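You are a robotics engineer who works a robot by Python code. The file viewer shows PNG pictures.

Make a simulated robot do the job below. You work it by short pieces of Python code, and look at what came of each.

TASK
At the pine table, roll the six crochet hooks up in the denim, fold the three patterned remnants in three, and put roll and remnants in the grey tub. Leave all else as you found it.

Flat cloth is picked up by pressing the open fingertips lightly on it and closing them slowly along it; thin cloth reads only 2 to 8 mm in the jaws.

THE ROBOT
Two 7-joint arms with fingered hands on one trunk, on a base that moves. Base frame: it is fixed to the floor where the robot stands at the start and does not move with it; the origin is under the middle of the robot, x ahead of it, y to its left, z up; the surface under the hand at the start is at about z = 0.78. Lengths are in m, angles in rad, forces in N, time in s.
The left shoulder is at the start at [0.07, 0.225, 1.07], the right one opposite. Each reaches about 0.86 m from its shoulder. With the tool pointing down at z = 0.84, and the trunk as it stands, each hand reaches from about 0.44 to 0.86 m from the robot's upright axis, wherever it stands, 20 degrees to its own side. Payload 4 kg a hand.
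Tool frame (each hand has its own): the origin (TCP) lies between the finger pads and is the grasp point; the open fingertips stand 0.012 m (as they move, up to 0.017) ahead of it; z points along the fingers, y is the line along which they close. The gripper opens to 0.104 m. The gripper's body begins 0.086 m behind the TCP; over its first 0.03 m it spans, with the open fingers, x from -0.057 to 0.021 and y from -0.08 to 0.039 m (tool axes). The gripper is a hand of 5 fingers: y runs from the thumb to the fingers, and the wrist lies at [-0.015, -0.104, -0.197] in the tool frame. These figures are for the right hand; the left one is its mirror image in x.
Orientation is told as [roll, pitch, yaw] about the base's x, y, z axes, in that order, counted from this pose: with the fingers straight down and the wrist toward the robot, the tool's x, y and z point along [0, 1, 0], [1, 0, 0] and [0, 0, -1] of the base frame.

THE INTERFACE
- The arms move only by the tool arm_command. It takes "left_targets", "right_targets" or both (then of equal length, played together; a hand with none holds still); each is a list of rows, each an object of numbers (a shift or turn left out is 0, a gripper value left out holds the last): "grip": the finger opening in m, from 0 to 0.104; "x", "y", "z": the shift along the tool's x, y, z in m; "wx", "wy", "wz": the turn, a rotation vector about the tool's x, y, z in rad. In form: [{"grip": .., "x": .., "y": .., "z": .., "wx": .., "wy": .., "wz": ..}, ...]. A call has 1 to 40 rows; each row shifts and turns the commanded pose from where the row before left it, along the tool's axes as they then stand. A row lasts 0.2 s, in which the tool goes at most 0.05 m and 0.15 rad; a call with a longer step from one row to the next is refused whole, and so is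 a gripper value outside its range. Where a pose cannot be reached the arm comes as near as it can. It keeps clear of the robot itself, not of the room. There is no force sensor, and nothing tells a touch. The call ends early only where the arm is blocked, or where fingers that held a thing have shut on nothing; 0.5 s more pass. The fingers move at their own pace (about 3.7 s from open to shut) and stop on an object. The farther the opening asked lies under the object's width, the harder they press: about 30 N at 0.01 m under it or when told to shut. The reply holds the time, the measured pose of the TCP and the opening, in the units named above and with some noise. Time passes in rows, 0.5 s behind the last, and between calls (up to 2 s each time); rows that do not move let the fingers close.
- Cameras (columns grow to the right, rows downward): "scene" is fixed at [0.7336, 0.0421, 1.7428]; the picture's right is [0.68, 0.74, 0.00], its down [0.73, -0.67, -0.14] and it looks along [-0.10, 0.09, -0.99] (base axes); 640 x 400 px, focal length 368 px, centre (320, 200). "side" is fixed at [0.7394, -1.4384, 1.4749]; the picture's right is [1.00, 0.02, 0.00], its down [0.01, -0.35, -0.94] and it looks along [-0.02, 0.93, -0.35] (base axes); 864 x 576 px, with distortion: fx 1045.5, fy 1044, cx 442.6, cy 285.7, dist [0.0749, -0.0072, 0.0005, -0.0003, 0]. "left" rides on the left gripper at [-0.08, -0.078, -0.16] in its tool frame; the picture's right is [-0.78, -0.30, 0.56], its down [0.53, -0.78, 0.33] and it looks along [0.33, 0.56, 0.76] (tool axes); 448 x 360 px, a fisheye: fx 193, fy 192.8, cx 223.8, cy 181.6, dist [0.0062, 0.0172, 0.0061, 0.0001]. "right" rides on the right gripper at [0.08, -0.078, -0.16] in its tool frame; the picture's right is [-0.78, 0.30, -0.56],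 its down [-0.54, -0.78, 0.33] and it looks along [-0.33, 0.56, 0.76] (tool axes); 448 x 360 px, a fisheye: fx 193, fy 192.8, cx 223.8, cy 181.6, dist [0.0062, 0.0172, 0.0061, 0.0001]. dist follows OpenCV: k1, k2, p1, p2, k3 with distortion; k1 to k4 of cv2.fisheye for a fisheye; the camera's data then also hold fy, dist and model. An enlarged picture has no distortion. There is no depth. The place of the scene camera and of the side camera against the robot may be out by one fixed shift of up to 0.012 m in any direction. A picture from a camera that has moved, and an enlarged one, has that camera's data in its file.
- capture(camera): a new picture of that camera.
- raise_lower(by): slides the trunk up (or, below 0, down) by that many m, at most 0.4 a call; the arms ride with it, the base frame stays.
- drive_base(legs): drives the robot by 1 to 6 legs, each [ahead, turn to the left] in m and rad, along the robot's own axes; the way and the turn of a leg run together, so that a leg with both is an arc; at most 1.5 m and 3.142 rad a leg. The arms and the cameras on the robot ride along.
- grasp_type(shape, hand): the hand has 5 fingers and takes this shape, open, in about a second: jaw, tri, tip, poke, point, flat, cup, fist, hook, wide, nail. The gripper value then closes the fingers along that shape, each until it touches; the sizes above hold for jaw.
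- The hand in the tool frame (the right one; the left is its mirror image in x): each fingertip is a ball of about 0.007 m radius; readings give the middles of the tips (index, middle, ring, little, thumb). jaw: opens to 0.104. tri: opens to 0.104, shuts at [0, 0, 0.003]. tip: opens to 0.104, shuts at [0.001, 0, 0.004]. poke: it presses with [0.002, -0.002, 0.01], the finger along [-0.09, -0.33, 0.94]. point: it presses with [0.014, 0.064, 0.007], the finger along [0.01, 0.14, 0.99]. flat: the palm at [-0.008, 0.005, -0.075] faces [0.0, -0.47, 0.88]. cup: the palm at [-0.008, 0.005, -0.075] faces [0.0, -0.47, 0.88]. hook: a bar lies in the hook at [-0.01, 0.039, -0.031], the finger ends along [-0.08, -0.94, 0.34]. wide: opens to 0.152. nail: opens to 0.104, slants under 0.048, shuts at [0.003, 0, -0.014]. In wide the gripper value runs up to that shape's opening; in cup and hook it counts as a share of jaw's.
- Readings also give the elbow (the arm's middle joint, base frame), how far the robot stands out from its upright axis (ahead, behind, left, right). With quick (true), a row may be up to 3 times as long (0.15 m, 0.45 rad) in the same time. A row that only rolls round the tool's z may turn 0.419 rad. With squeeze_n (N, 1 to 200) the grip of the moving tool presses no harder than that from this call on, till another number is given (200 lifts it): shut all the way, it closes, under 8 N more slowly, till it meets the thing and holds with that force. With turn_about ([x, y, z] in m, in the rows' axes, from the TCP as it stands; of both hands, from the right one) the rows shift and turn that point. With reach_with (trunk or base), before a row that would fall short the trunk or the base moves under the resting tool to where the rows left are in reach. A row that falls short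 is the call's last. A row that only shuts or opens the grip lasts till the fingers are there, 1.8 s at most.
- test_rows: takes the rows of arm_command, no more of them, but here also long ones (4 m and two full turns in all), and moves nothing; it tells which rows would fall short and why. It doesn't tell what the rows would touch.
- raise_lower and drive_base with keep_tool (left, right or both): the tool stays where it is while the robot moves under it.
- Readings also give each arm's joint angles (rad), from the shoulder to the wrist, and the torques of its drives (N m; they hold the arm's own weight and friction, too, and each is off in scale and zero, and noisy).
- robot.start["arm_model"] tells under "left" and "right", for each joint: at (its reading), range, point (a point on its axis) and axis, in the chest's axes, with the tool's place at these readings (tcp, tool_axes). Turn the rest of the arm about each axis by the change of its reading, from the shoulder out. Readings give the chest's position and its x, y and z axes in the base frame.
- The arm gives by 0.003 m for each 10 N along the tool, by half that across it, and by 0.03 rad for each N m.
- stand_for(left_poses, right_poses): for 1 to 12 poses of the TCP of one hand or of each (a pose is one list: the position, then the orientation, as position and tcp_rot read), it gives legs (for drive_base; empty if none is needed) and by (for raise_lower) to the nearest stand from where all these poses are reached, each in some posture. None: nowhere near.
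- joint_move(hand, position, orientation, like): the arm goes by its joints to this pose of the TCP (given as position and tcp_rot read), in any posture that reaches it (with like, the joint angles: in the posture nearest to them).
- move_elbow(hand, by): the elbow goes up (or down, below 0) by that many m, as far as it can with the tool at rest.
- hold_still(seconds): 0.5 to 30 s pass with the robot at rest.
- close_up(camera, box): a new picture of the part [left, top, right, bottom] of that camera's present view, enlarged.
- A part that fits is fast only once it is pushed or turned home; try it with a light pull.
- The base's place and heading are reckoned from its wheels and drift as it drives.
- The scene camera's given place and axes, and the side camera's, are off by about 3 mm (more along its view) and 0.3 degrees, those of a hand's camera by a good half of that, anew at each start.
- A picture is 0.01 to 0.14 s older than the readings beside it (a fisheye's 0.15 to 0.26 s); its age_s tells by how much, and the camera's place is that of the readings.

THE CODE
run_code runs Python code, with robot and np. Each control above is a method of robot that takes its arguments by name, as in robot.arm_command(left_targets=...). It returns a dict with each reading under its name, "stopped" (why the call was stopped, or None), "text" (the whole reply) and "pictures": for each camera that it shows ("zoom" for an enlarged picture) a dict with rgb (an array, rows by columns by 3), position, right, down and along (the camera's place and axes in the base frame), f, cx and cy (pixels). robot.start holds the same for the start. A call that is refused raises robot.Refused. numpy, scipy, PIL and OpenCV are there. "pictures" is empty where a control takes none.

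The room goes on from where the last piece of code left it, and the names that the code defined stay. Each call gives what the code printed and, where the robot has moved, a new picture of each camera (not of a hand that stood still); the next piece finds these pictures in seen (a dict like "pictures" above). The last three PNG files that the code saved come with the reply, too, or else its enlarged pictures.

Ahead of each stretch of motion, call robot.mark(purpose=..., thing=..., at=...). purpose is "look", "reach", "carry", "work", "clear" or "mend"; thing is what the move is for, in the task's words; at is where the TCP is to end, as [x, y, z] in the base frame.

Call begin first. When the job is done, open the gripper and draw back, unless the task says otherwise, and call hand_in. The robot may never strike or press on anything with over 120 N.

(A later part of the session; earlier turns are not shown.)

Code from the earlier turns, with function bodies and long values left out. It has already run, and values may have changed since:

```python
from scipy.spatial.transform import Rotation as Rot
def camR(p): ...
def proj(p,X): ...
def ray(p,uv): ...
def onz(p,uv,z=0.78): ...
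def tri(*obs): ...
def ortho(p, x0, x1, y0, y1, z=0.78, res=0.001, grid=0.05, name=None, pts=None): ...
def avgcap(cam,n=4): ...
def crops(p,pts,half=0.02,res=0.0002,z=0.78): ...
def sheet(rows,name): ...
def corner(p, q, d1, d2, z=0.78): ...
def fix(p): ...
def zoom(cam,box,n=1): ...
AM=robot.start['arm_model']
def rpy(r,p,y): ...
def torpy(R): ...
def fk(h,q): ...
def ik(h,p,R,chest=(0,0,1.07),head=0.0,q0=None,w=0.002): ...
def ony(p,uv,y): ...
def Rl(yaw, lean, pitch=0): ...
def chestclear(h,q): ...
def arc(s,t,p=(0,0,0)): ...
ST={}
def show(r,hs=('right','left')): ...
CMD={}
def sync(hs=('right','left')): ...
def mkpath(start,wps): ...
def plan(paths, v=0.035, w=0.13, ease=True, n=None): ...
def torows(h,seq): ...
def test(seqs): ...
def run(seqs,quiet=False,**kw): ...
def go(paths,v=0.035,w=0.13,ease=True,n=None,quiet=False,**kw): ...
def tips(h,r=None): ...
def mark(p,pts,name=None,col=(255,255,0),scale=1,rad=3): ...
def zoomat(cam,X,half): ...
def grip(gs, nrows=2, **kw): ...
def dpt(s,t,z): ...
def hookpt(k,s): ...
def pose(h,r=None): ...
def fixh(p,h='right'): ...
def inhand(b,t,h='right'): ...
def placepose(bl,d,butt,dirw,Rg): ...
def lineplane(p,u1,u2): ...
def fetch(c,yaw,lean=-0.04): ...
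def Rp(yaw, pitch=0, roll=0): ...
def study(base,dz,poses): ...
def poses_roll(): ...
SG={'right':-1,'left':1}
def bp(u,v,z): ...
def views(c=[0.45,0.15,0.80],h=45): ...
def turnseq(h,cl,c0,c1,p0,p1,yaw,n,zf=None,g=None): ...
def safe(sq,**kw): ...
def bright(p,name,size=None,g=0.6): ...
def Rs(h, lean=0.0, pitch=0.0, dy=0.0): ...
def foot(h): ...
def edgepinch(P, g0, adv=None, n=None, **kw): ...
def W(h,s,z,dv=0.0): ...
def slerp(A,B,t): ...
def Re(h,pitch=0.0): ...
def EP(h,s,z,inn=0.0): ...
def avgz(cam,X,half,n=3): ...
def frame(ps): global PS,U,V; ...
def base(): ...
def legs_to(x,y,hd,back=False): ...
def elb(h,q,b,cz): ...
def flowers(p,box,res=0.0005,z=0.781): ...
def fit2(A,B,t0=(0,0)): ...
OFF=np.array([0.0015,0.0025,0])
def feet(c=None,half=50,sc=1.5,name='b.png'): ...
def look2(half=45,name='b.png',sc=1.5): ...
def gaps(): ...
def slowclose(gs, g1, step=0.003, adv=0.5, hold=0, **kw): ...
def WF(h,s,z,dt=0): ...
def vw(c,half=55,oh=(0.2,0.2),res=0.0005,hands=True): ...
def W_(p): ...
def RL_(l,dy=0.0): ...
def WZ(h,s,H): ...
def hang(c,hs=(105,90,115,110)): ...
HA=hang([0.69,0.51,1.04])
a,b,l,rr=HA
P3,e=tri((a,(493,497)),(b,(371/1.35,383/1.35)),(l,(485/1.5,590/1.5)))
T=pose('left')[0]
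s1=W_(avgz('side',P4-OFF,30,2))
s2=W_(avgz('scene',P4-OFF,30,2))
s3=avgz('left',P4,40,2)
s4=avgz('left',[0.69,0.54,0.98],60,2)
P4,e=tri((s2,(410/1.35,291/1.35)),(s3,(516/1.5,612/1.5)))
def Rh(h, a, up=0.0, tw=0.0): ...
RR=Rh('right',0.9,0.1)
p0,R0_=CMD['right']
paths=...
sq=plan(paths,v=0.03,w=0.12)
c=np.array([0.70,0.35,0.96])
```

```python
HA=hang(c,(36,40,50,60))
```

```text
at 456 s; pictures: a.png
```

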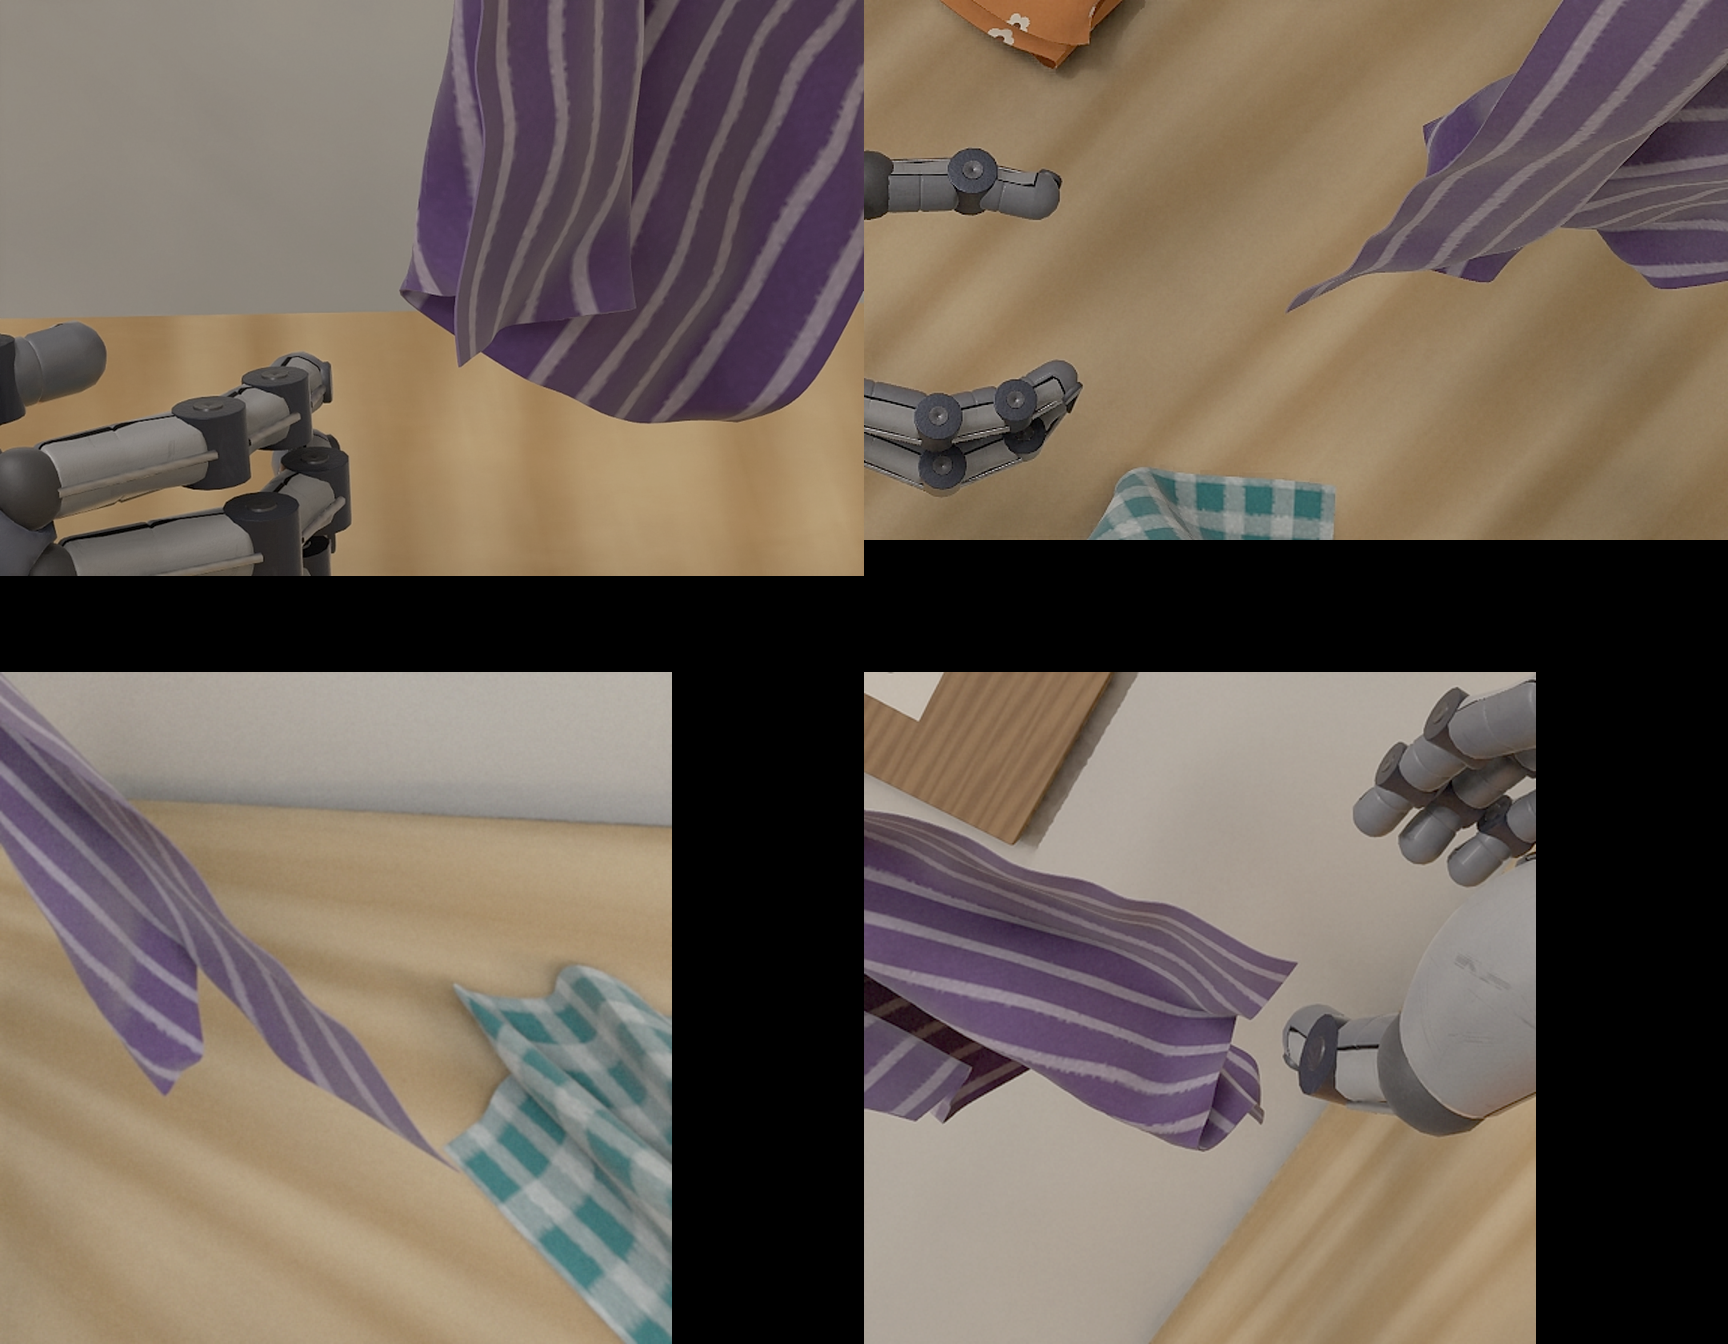

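```python
a,b,l,rr=HA
print('fixed',tri((a,(460,367)),(b,(423/1.35,312/1.35))))
print('hands',tri((l,(459/1.5,499/1.5)),(rr,(433/1.5,291/1.5))))
print('index seen',tri((a,(304,376)),(b,(195/1.35,379/1.35)))[0].round(4),'thumb',tri((a,(76,352)),(b,(174/1.35,198/1.35)))[0].round(4),tips('right')[[0,4]].round(4))
print('cross',tri((a,(497,327)),(b,(510/1.35,271/1.35)),(rr,(392/1.5,346/1.5))))
print('cross2',tri((a,(634,308)),(b,(630/1.35,281/1.35))))
print('par',tri((a,(457,292)),(b,(503/1.35,240/1.35))))
```

```text
fixed (array([0.7071, 0.3459, 0.9439]), [0.0006, 0.0006])
hands (array([0.7057, 0.3414, 0.9414]), [0.0004, 0.0004])
index seen [0.6749 0.2685 0.9651] thumb [0.6249 0.3072 0.9584] [[0.6717 0.262  0.9611]
 [0.6208 0.3024 0.9554]]
cross (array([0.7154, 0.3788, 0.9407]), [0.0025, 0.0007, 0.0023])
cross2 (array([0.7458, 0.4057, 0.94  ]), [0.0003, 0.0003])
par (array([0.7068, 0.3798, 0.9511]), [0.0004, 0.0004])
at 456 s; pictures: none, as the robot has not moved
```

```python
OFF=np.array([-0.0015,-0.003,-0.002])
RR=Rh('right',1.25,0.12);G=np.array([0.7087,0.355,0.9505]);zt=RR[:,2]
r=safe(plan({'right':[(G-zt*0.045,RR,0.044),(G,RR,0.044)]},v=[0.025,0.016],w=0.13))
HA=hang(G,(22,22,30,36))
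```

```text
t 457.6 stopped None chest z 1.1996
  right [0.7093, 0.3544, 0.9505] [1.695, 0.0, -0.318] err [ 0.6 -0.6  0. ] [ 0.004 -0.001  0.003] w 0.0438 elb [0.291, 0.032, 0.931] q [ 0.47  0.43 -0.95  1.6   0.8   0.11  1.47]
at 458 s; pictures: scene, right, side, a.png
```

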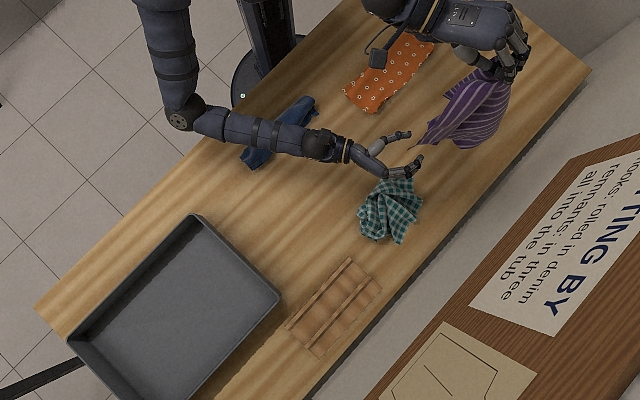

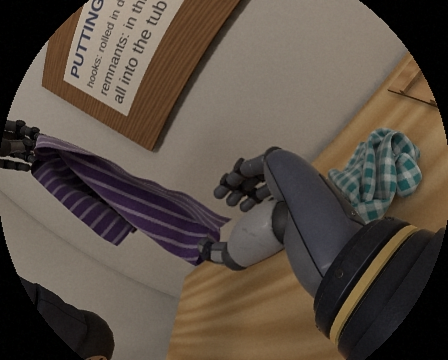

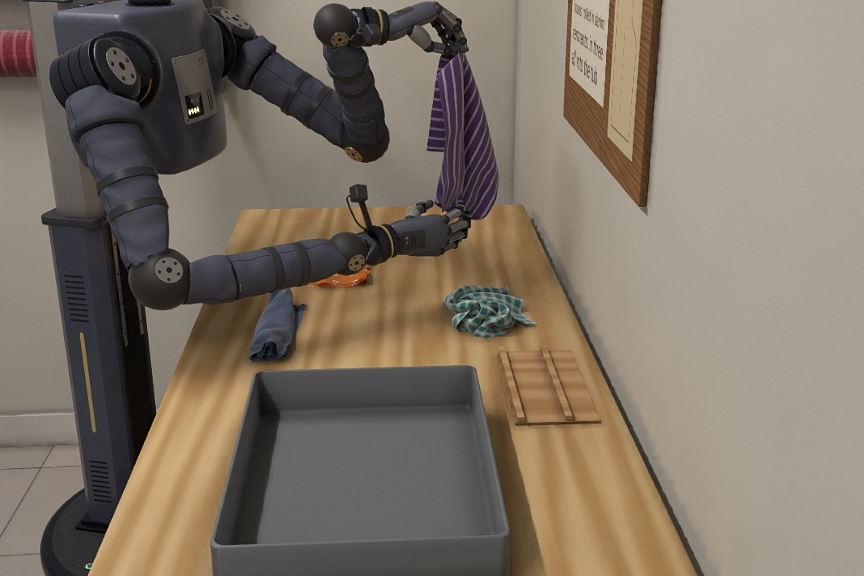

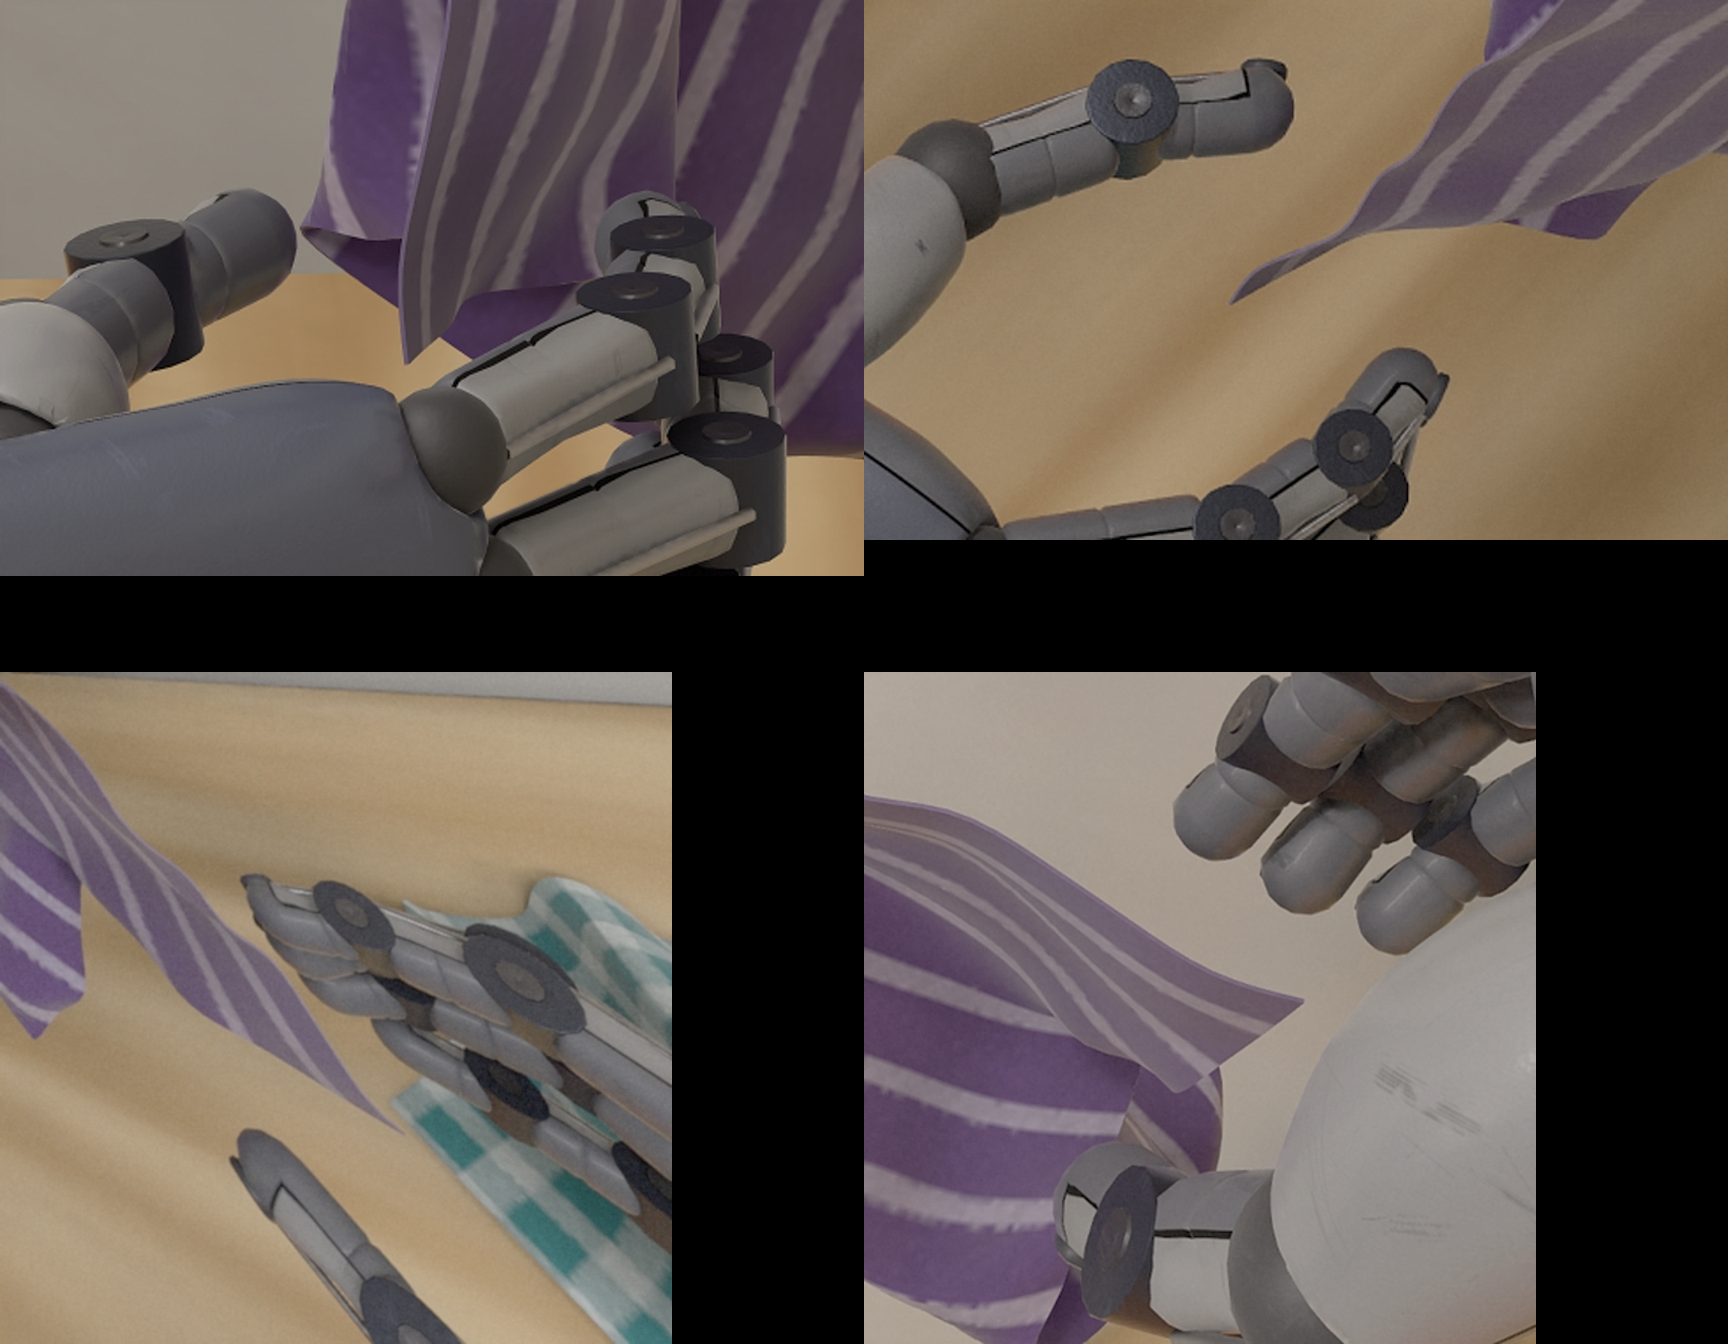

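```python
r=grip({'right':0.0},1,squeeze_n=25);gaps()
robot.mark(purpose='work',thing='purple striped remnant',at=[0.68,0.27,1.21])
RF=Rp(-0.2,-0.75);R0_=CMD['right'][1]
paths={'right':[(np.array([0.69,0.275,1.06]),slerp(R0_,RF,0.45),0.0),(np.array([0.675,0.245,1.18]),slerp(R0_,RF,0.85),0.0),(np.array([0.675,0.27,1.21]),RF,0.0),(np.array([0.675,0.29,1.21]),RF,0.0)],
       'left':[(np.array([0.73,0.465,1.21]),Rp(0.2,-0.8),0.0),(np.array([0.725,0.49,1.17]),Rp(0.0,-0.7),0.0),(np.array([0.715,0.485,1.08]),Rp(-0.2,-0.6,-0.3),0.0),(np.array([0.70,0.43,1.0]),Rp(-0.3,-0.5,-0.6),0.0)]}
sq=plan(paths,v=0.03,w=0.12);print(max(np.linalg.norm(a[0]-b[0]) for a,b in zip(sq['right'],sq['left'])),len(sq['left']));print(test(sq)[:600])
```

```text
t 460.0 right w 0.0 err [ 0.5 -0.6 -0.3] stopped None tips [[0.0066, 0.0048, 0.0041], [-0.0131, 0.0008, 0.003], [-0.028, 0.0002, 0.0009], [-0.0421, 0.0018, -0.012], [-0.002, -0.0067, 0.0028]]
right i-t 0.0144 m-t 0.0134 w 0.0
left i-t 0.0131 m-t 0.0124 w 0.0026
0.270345235645452 21
every row is in reach
left fingertips at the last pose, as now bent (base frame): [[0.705, 0.419, 1.005], [0.712, 0.435, 0.996], [0.717, 0.447, 0.988], [0.724, 0.466, 0.991], [0.7, 0.43, 0.999]]
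right fingertips at the last pose, as now bent (base frame): [[0.683, 0.295, 1.208], [0.676, 0.276, 1.207], [0.671, 0.261, 1.209], [0.66, 0.249, 1.219], [0.673, 0.288, 1.203]]
at 460 s; pictures: scene, right, side
```

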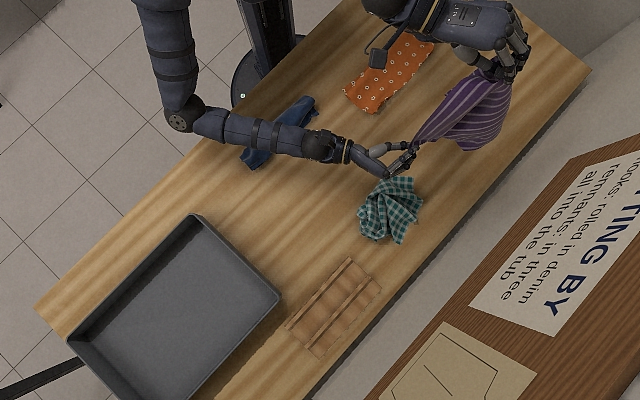

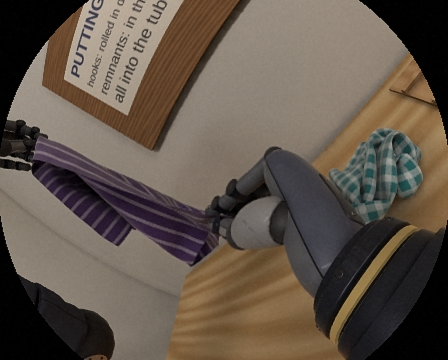

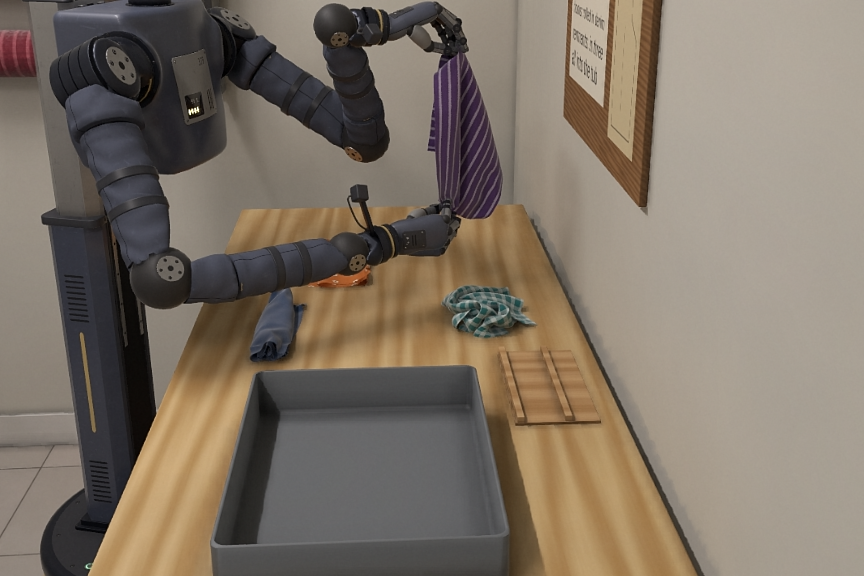

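```python
RF=Rp(-0.1,-0.8)
paths={'right':[(np.array([0.69,0.285,1.07]),slerp(R0_,RF,0.45),0.0),(np.array([0.675,0.265,1.20]),slerp(R0_,RF,0.85),0.0),(np.array([0.67,0.31,1.25]),RF,0.0),(np.array([0.665,0.345,1.255]),RF,0.0)],
       'left':[(np.array([0.73,0.475,1.215]),Rp(0.2,-0.8),0.0),(np.array([0.725,0.51,1.195]),Rp(0.0,-0.7),0.0),(np.array([0.715,0.525,1.12]),Rp(-0.2,-0.6,-0.3),0.0),(np.array([0.695,0.485,1.045]),Rp(-0.3,-0.5,-0.6),0.0)]}
sq=plan(paths,v=0.03,w=0.12);print([round(np.linalg.norm(a[0]-b[0]),3) for a,b in zip(sq['right'],sq['left'])])
r=safe(sq);gaps()
HA=hang([0.68,0.42,1.04],(125,100,110,120))
```

```text
[np.float64(0.271), np.float64(0.265), np.float64(0.259), np.float64(0.254), np.float64(0.25), np.float64(0.246), np.float64(0.243), np.float64(0.24), np.float64(0.238), np.float64(0.238), np.float64(0.239), np.float64(0.243), np.float64(0.249), np.float64(0.252), np.float64(0.252), np.float64(0.252), np.float64(0.255), np.float64(0.256), np.float64(0.254), np.float64(0.253), np.float64(0.254)]
t 466.2 stopped None chest z 1.1992
  right [0.6649, 0.3445, 1.255] [0.01, -0.801, -0.105] err [-0.1 -0.5  0. ] [ 0.007 -0.002  0.002] w 0.0 elb [0.487, 0.092, 1.149] q [ 1.38  0.11 -1.    2.14  0.08 -1.9   1.02]
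  left [0.6958, 0.4852, 1.0445] [-0.599, -0.503, -0.295] err [ 0.8  0.2 -0.5] [-0.    -0.003  0.005] w 0.0026 elb [0.377, 0.685, 0.891] q [ 0.21  0.24  0.24  2.27  0.89 -1.33  0.2 ]
right i-t 0.0125 m-t 0.0104 w 0.0
left i-t 0.0142 m-t 0.0134 w 0.0026
at 471 s; pictures: scene, right, left, side, a.png
```

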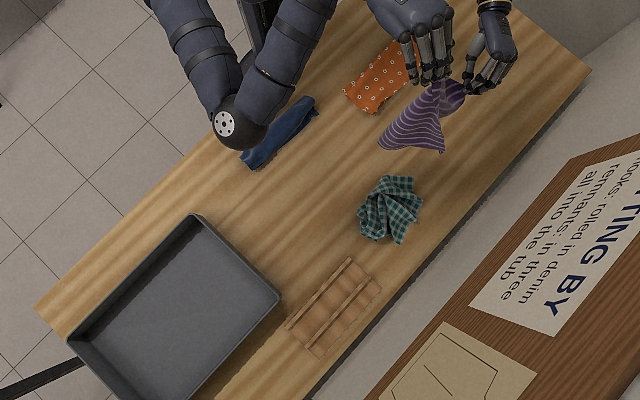

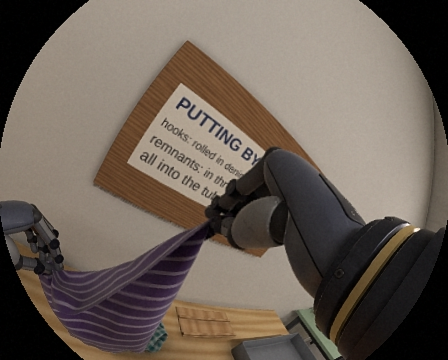

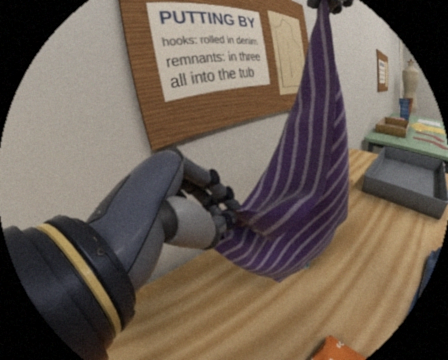

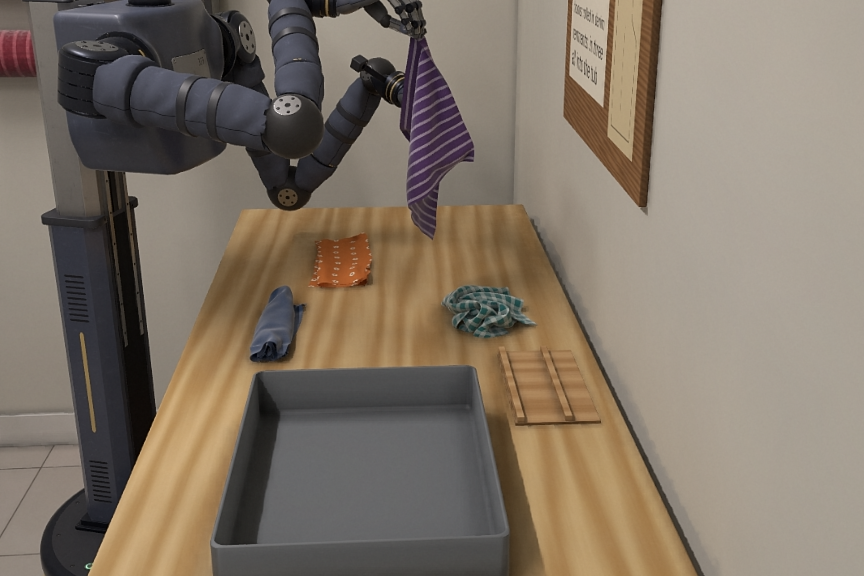

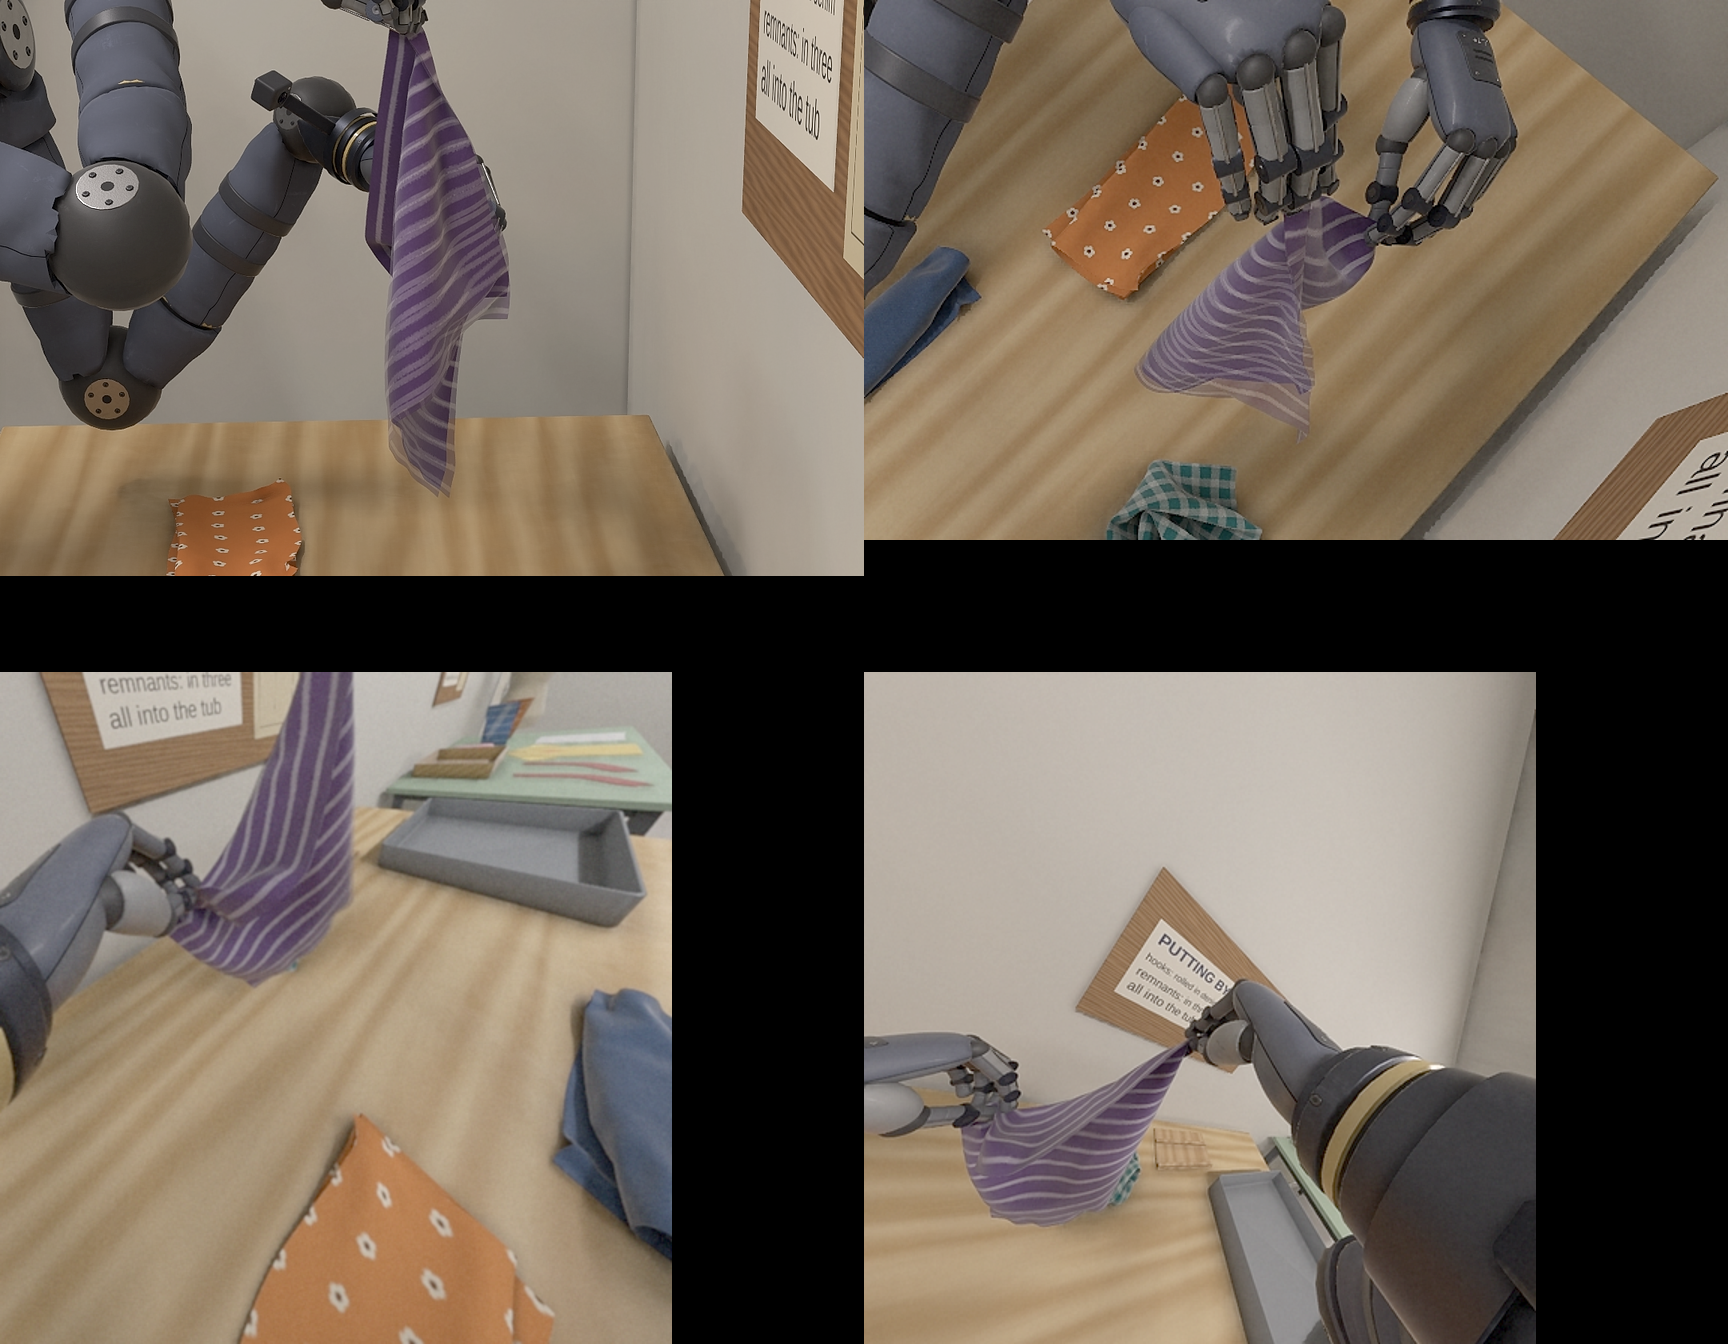

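```python
a,b,l,rr=hang([0.68,0.42,1.05],(200,130,150,150))
```

```text
at 474 s; pictures: a.png
```

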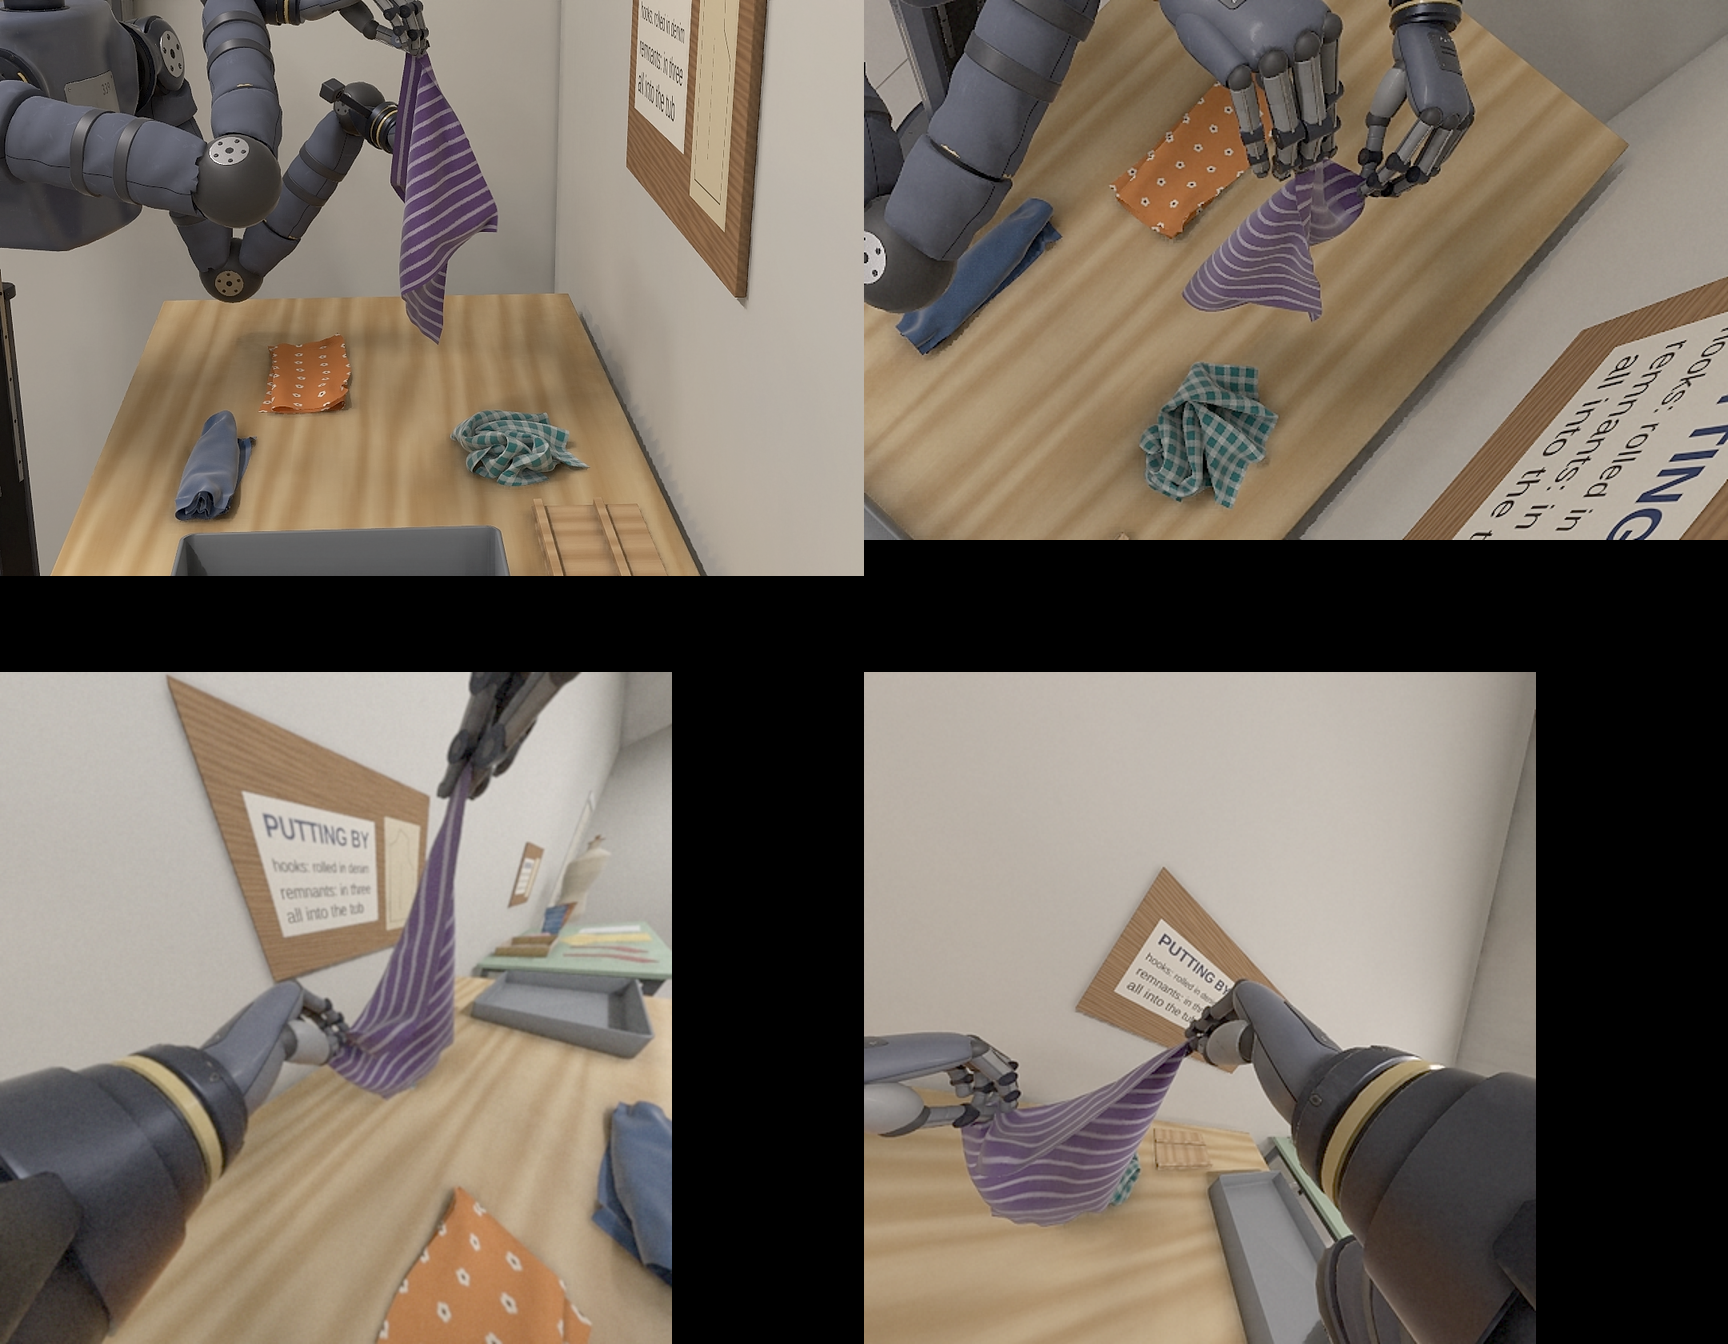

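```python
p0,R0=CMD['left']
tgt=np.array([0.66,0.53,1.01]);Rt=Rh('left',-1.25)
print(Rot.from_matrix(R0.T@Rt).magnitude())
sq=plan({'left':[(p0+[0,0.012,0.008],R0,0.044),(p0+[-0.005,0.045,0.01],slerp(R0,Rt,0.3),0.044),(tgt,Rt,0.044)]},v=[0.003,0.03,0.03])
print(len(sq['left']),test(sq))
```

```text
1.104695461341648
15 every row is in reach
left fingertips at the last pose, as now bent (base frame): [[0.671, 0.529, 1.018], [0.669, 0.529, 0.999], [0.665, 0.53, 0.983], [0.663, 0.543, 0.968], [0.66, 0.529, 1.01]]
at 474 s; pictures: scene, side
```

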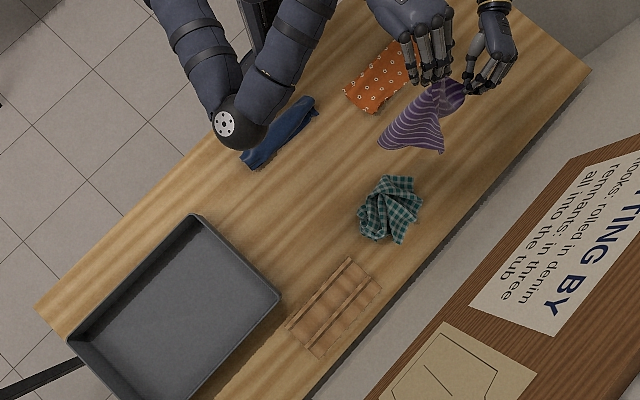

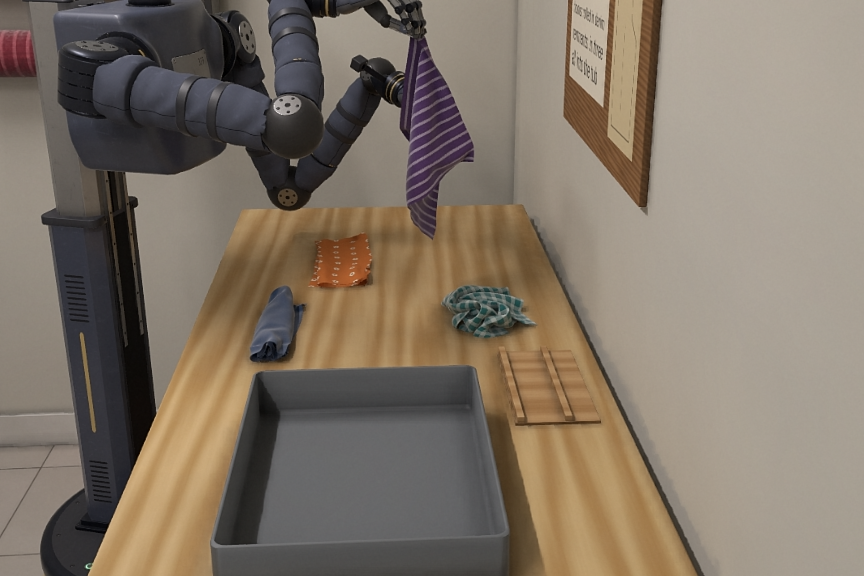

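```python
B=np.array([0.158,0.414,-0.229]);cz=1.1992
def elbpath(h,sq,q0=None,B_=None,cz_=None,w=0.002):
    r=ST['r'];q=np.array(r[h+'_joint angles']) if q0 is None else q0
    B_=np.array(r['robot x, y, heading']) if B_ is None else B_;cz_=r['chest position'][2] if cz_ is None else cz_
    E=[]
    for s in sq:
        q,e,er=ik(h,s[0],s[1],chest=(B_[0],B_[1],cz_),head=B_[2],q0=q,w=w);E.append(np.r_[elb(h,q,B_,cz_),e,er])
    return np.array(E),q
for hd,up in [(-1.25,0),(-0.9,0),(-1.25,-0.4),(-0.9,-0.4),(-1.5,-0.4)]:
    Rt=Rh('left',hd,up)
    sq=plan({'left':[(p0+[0,0.012,0.008],R0,0.044),(p0+[-0.005,0.045,0.01],slerp(R0,Rt,0.3),0.044),(tgt,Rt,0.044),(np.array([0.66,0.42,0.985]),Rt,0.044)]},v=[0.003,0.03,0.03,0.03])
    E,q=elbpath('left',sq['left']);print(hd,up,E[-1].round(3),E[:,2].min().round(3),q.round(2))
print(np.array(AM['left']['range']))
```

```text
-1.25 0 [0.203 0.523 0.891 0.    0.   ] 0.869 [-0.23 -0.35  0.24  2.22  0.98 -0.84  0.43]
-0.9 0 [0.152 0.529 0.906 0.    0.   ] 0.87 [-0.4  -0.35 -0.05  2.26  0.33 -0.34  0.91]
-1.25 -0.4 [0.241 0.518 0.886 0.    0.   ] 0.869 [-0.1  -0.34  0.17  2.38  0.42 -1.18  0.65]
-0.9 -0.4 [0.195 0.531 0.891 0.    0.   ] 0.87 [-0.26 -0.31 -0.16  2.42 -0.25 -0.91  1.18]
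-1.5 -0.4 [0.288 0.577 0.871 0.    0.   ] 0.869 [ 0.   -0.13  0.23  2.27  0.74 -1.31  0.62]
[[-1.1519  2.9671]
 [-0.4014  2.5656]
 [-2.5656  2.5656]
 [ 0.0349  2.5133]
 [-2.8623  2.8623]
 [-2.0071  2.0071]
 [-3.002   3.002 ]]
at 474 s; pictures: none, as the robot has not moved
```

```python
Rt=Rh('left',-1.4,-0.15)
robot.mark(purpose='reach',thing='corner of the purple striped remnant',at=[0.66,0.52,1.015])
sq=plan({'left':[(p0+[0,0.008,0.006],R0,0.044),(p0+[-0.005,0.04,0.008],slerp(R0,Rt,0.3),0.044),(np.array([0.66,0.52,1.015]),Rt,0.044)]},v=[0.0025,0.03,0.03])
r=safe(sq)
def hang1(c,hs=(105,90,115,110),n=1):
    a=W_(avgz('side',c,hs[0],n));b=W_(avgz('scene',c,hs[1],n));l=avgz('left',c,hs[2],n);rr=fixh(avgz('right',c,hs[3],n))
    sheet([[bright(a,None,(864,576),0.8),bright(b,None,(864,540),0.7)],[bright(l,None,(672,672),0.6),bright(rr,None,(672,672),0.6)]],'a.png')
    return a,b,l,rr
a,b,l,rr=hang1([0.66,0.37,1.04],(150,90,130,120))
```

```text
t 478.3 stopped None chest z 1.1991
  left [0.6608, 0.5198, 1.0147] [-1.422, -0.002, 0.173] err [ 0.8 -0.2 -0.3] [-0.001 -0.002  0.002] w 0.0432 elb [0.252, 0.702, 0.879] q [-0.19  0.2   0.38  2.26  1.2  -0.96  0.75]
at 481 s; pictures: scene, left, side, a.png
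```

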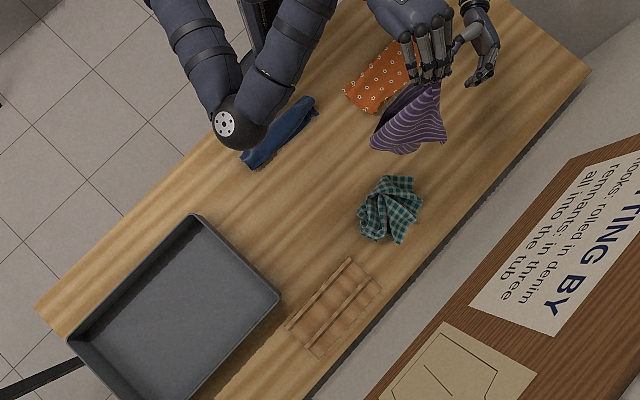

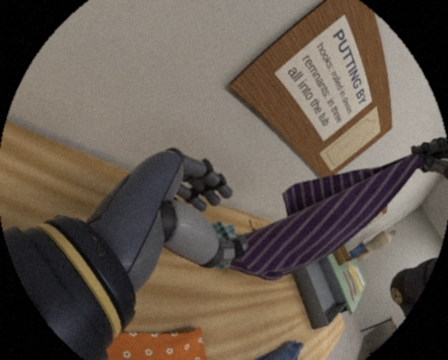

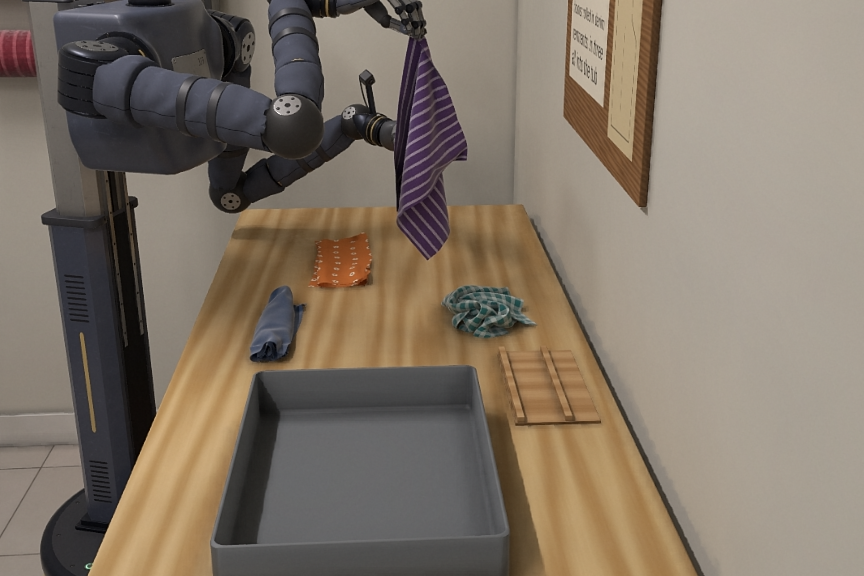

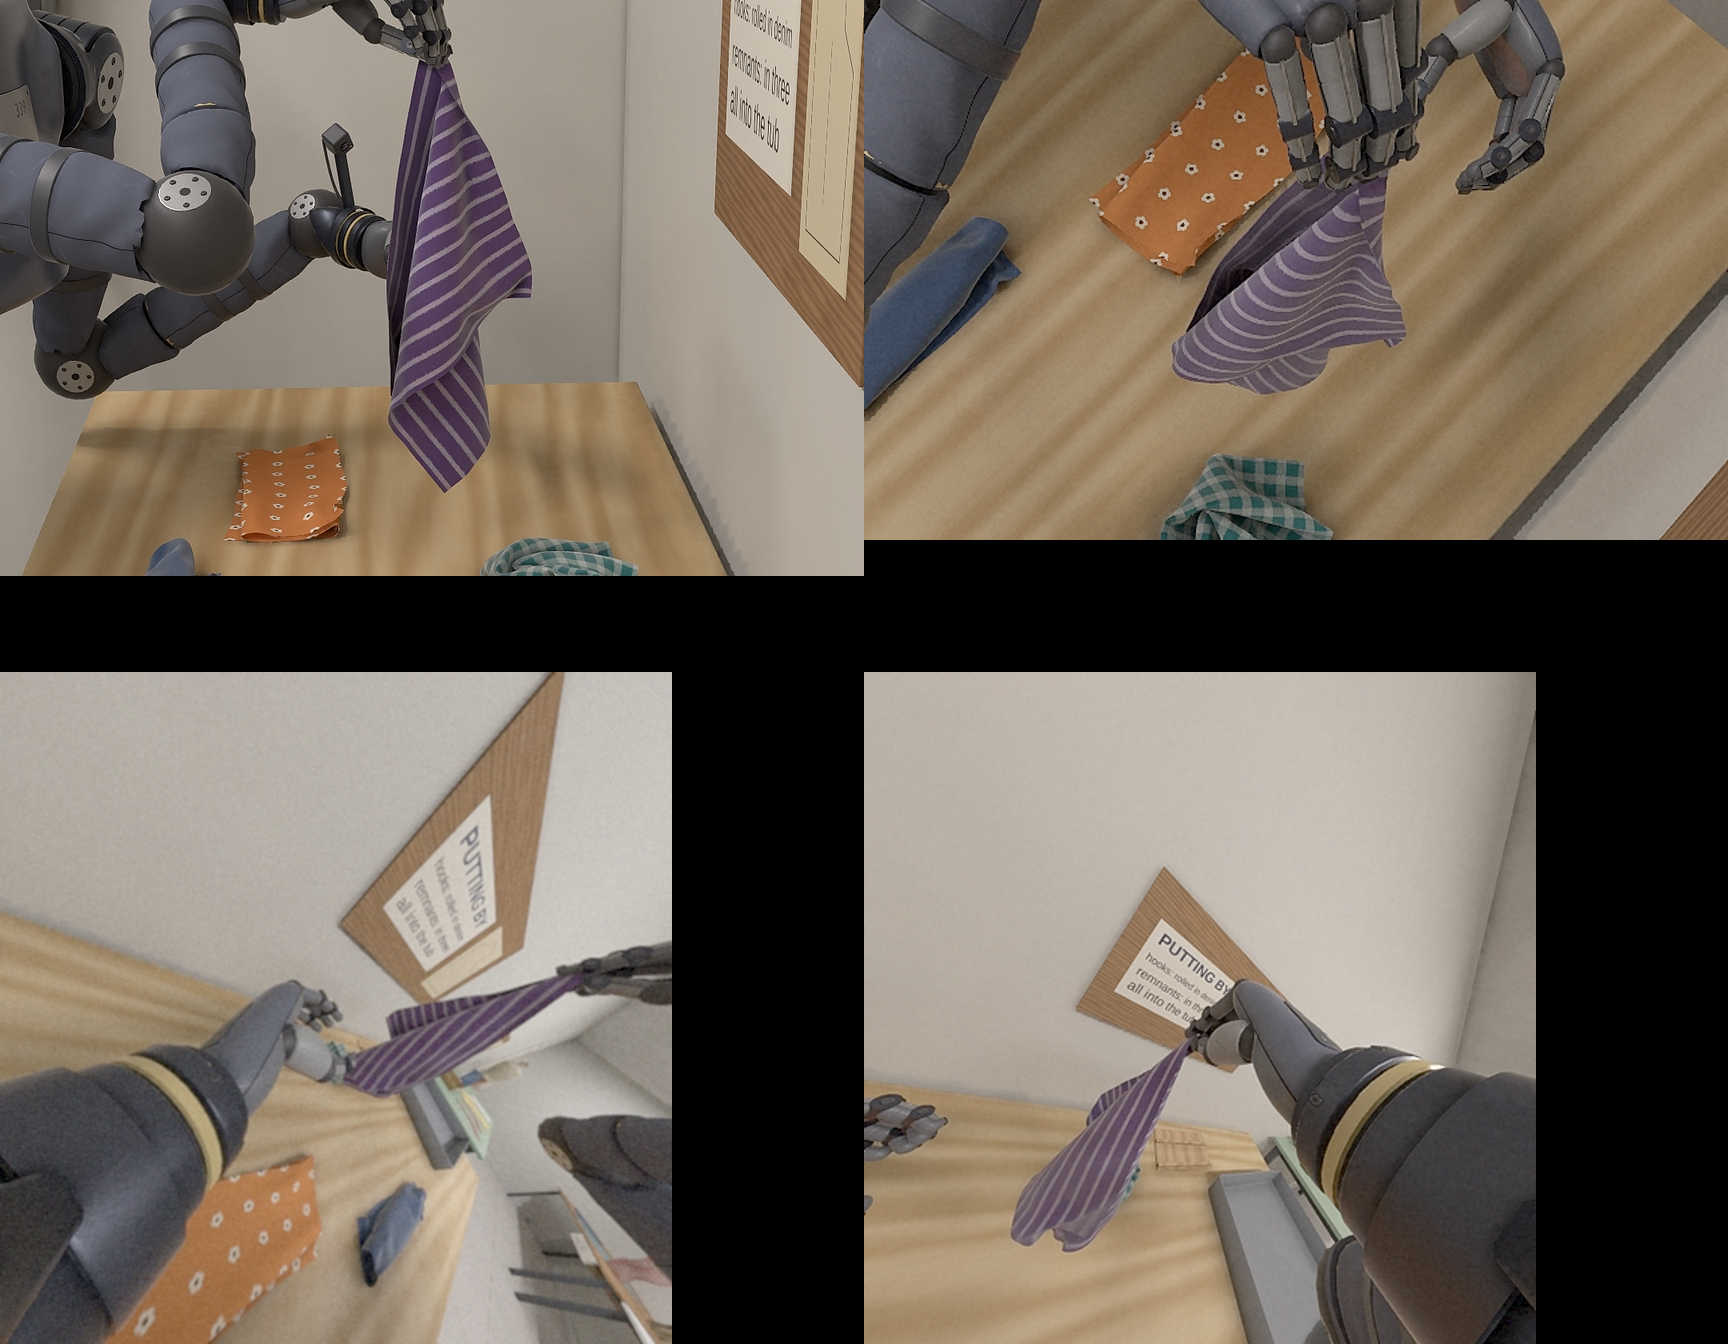

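```python
X3=tri((a,(530,295)),(b,((1397-864)/1.35,345/1.35)));print(X3)
X2=tri((a,(445,491)),(rr,((1070-864)/1.5,(1250-672)/1.5)));print(X2)
a,b,l,rr=hang1([0.67,0.33,0.99],(80,55,70,65),2)
```

```text
(array([0.7433, 0.3845, 1.0279]), [0.0044, 0.0044])
(array([0.6584, 0.3022, 0.8608]), [0.0134, 0.0134])
at 481 s; pictures: a.png
```

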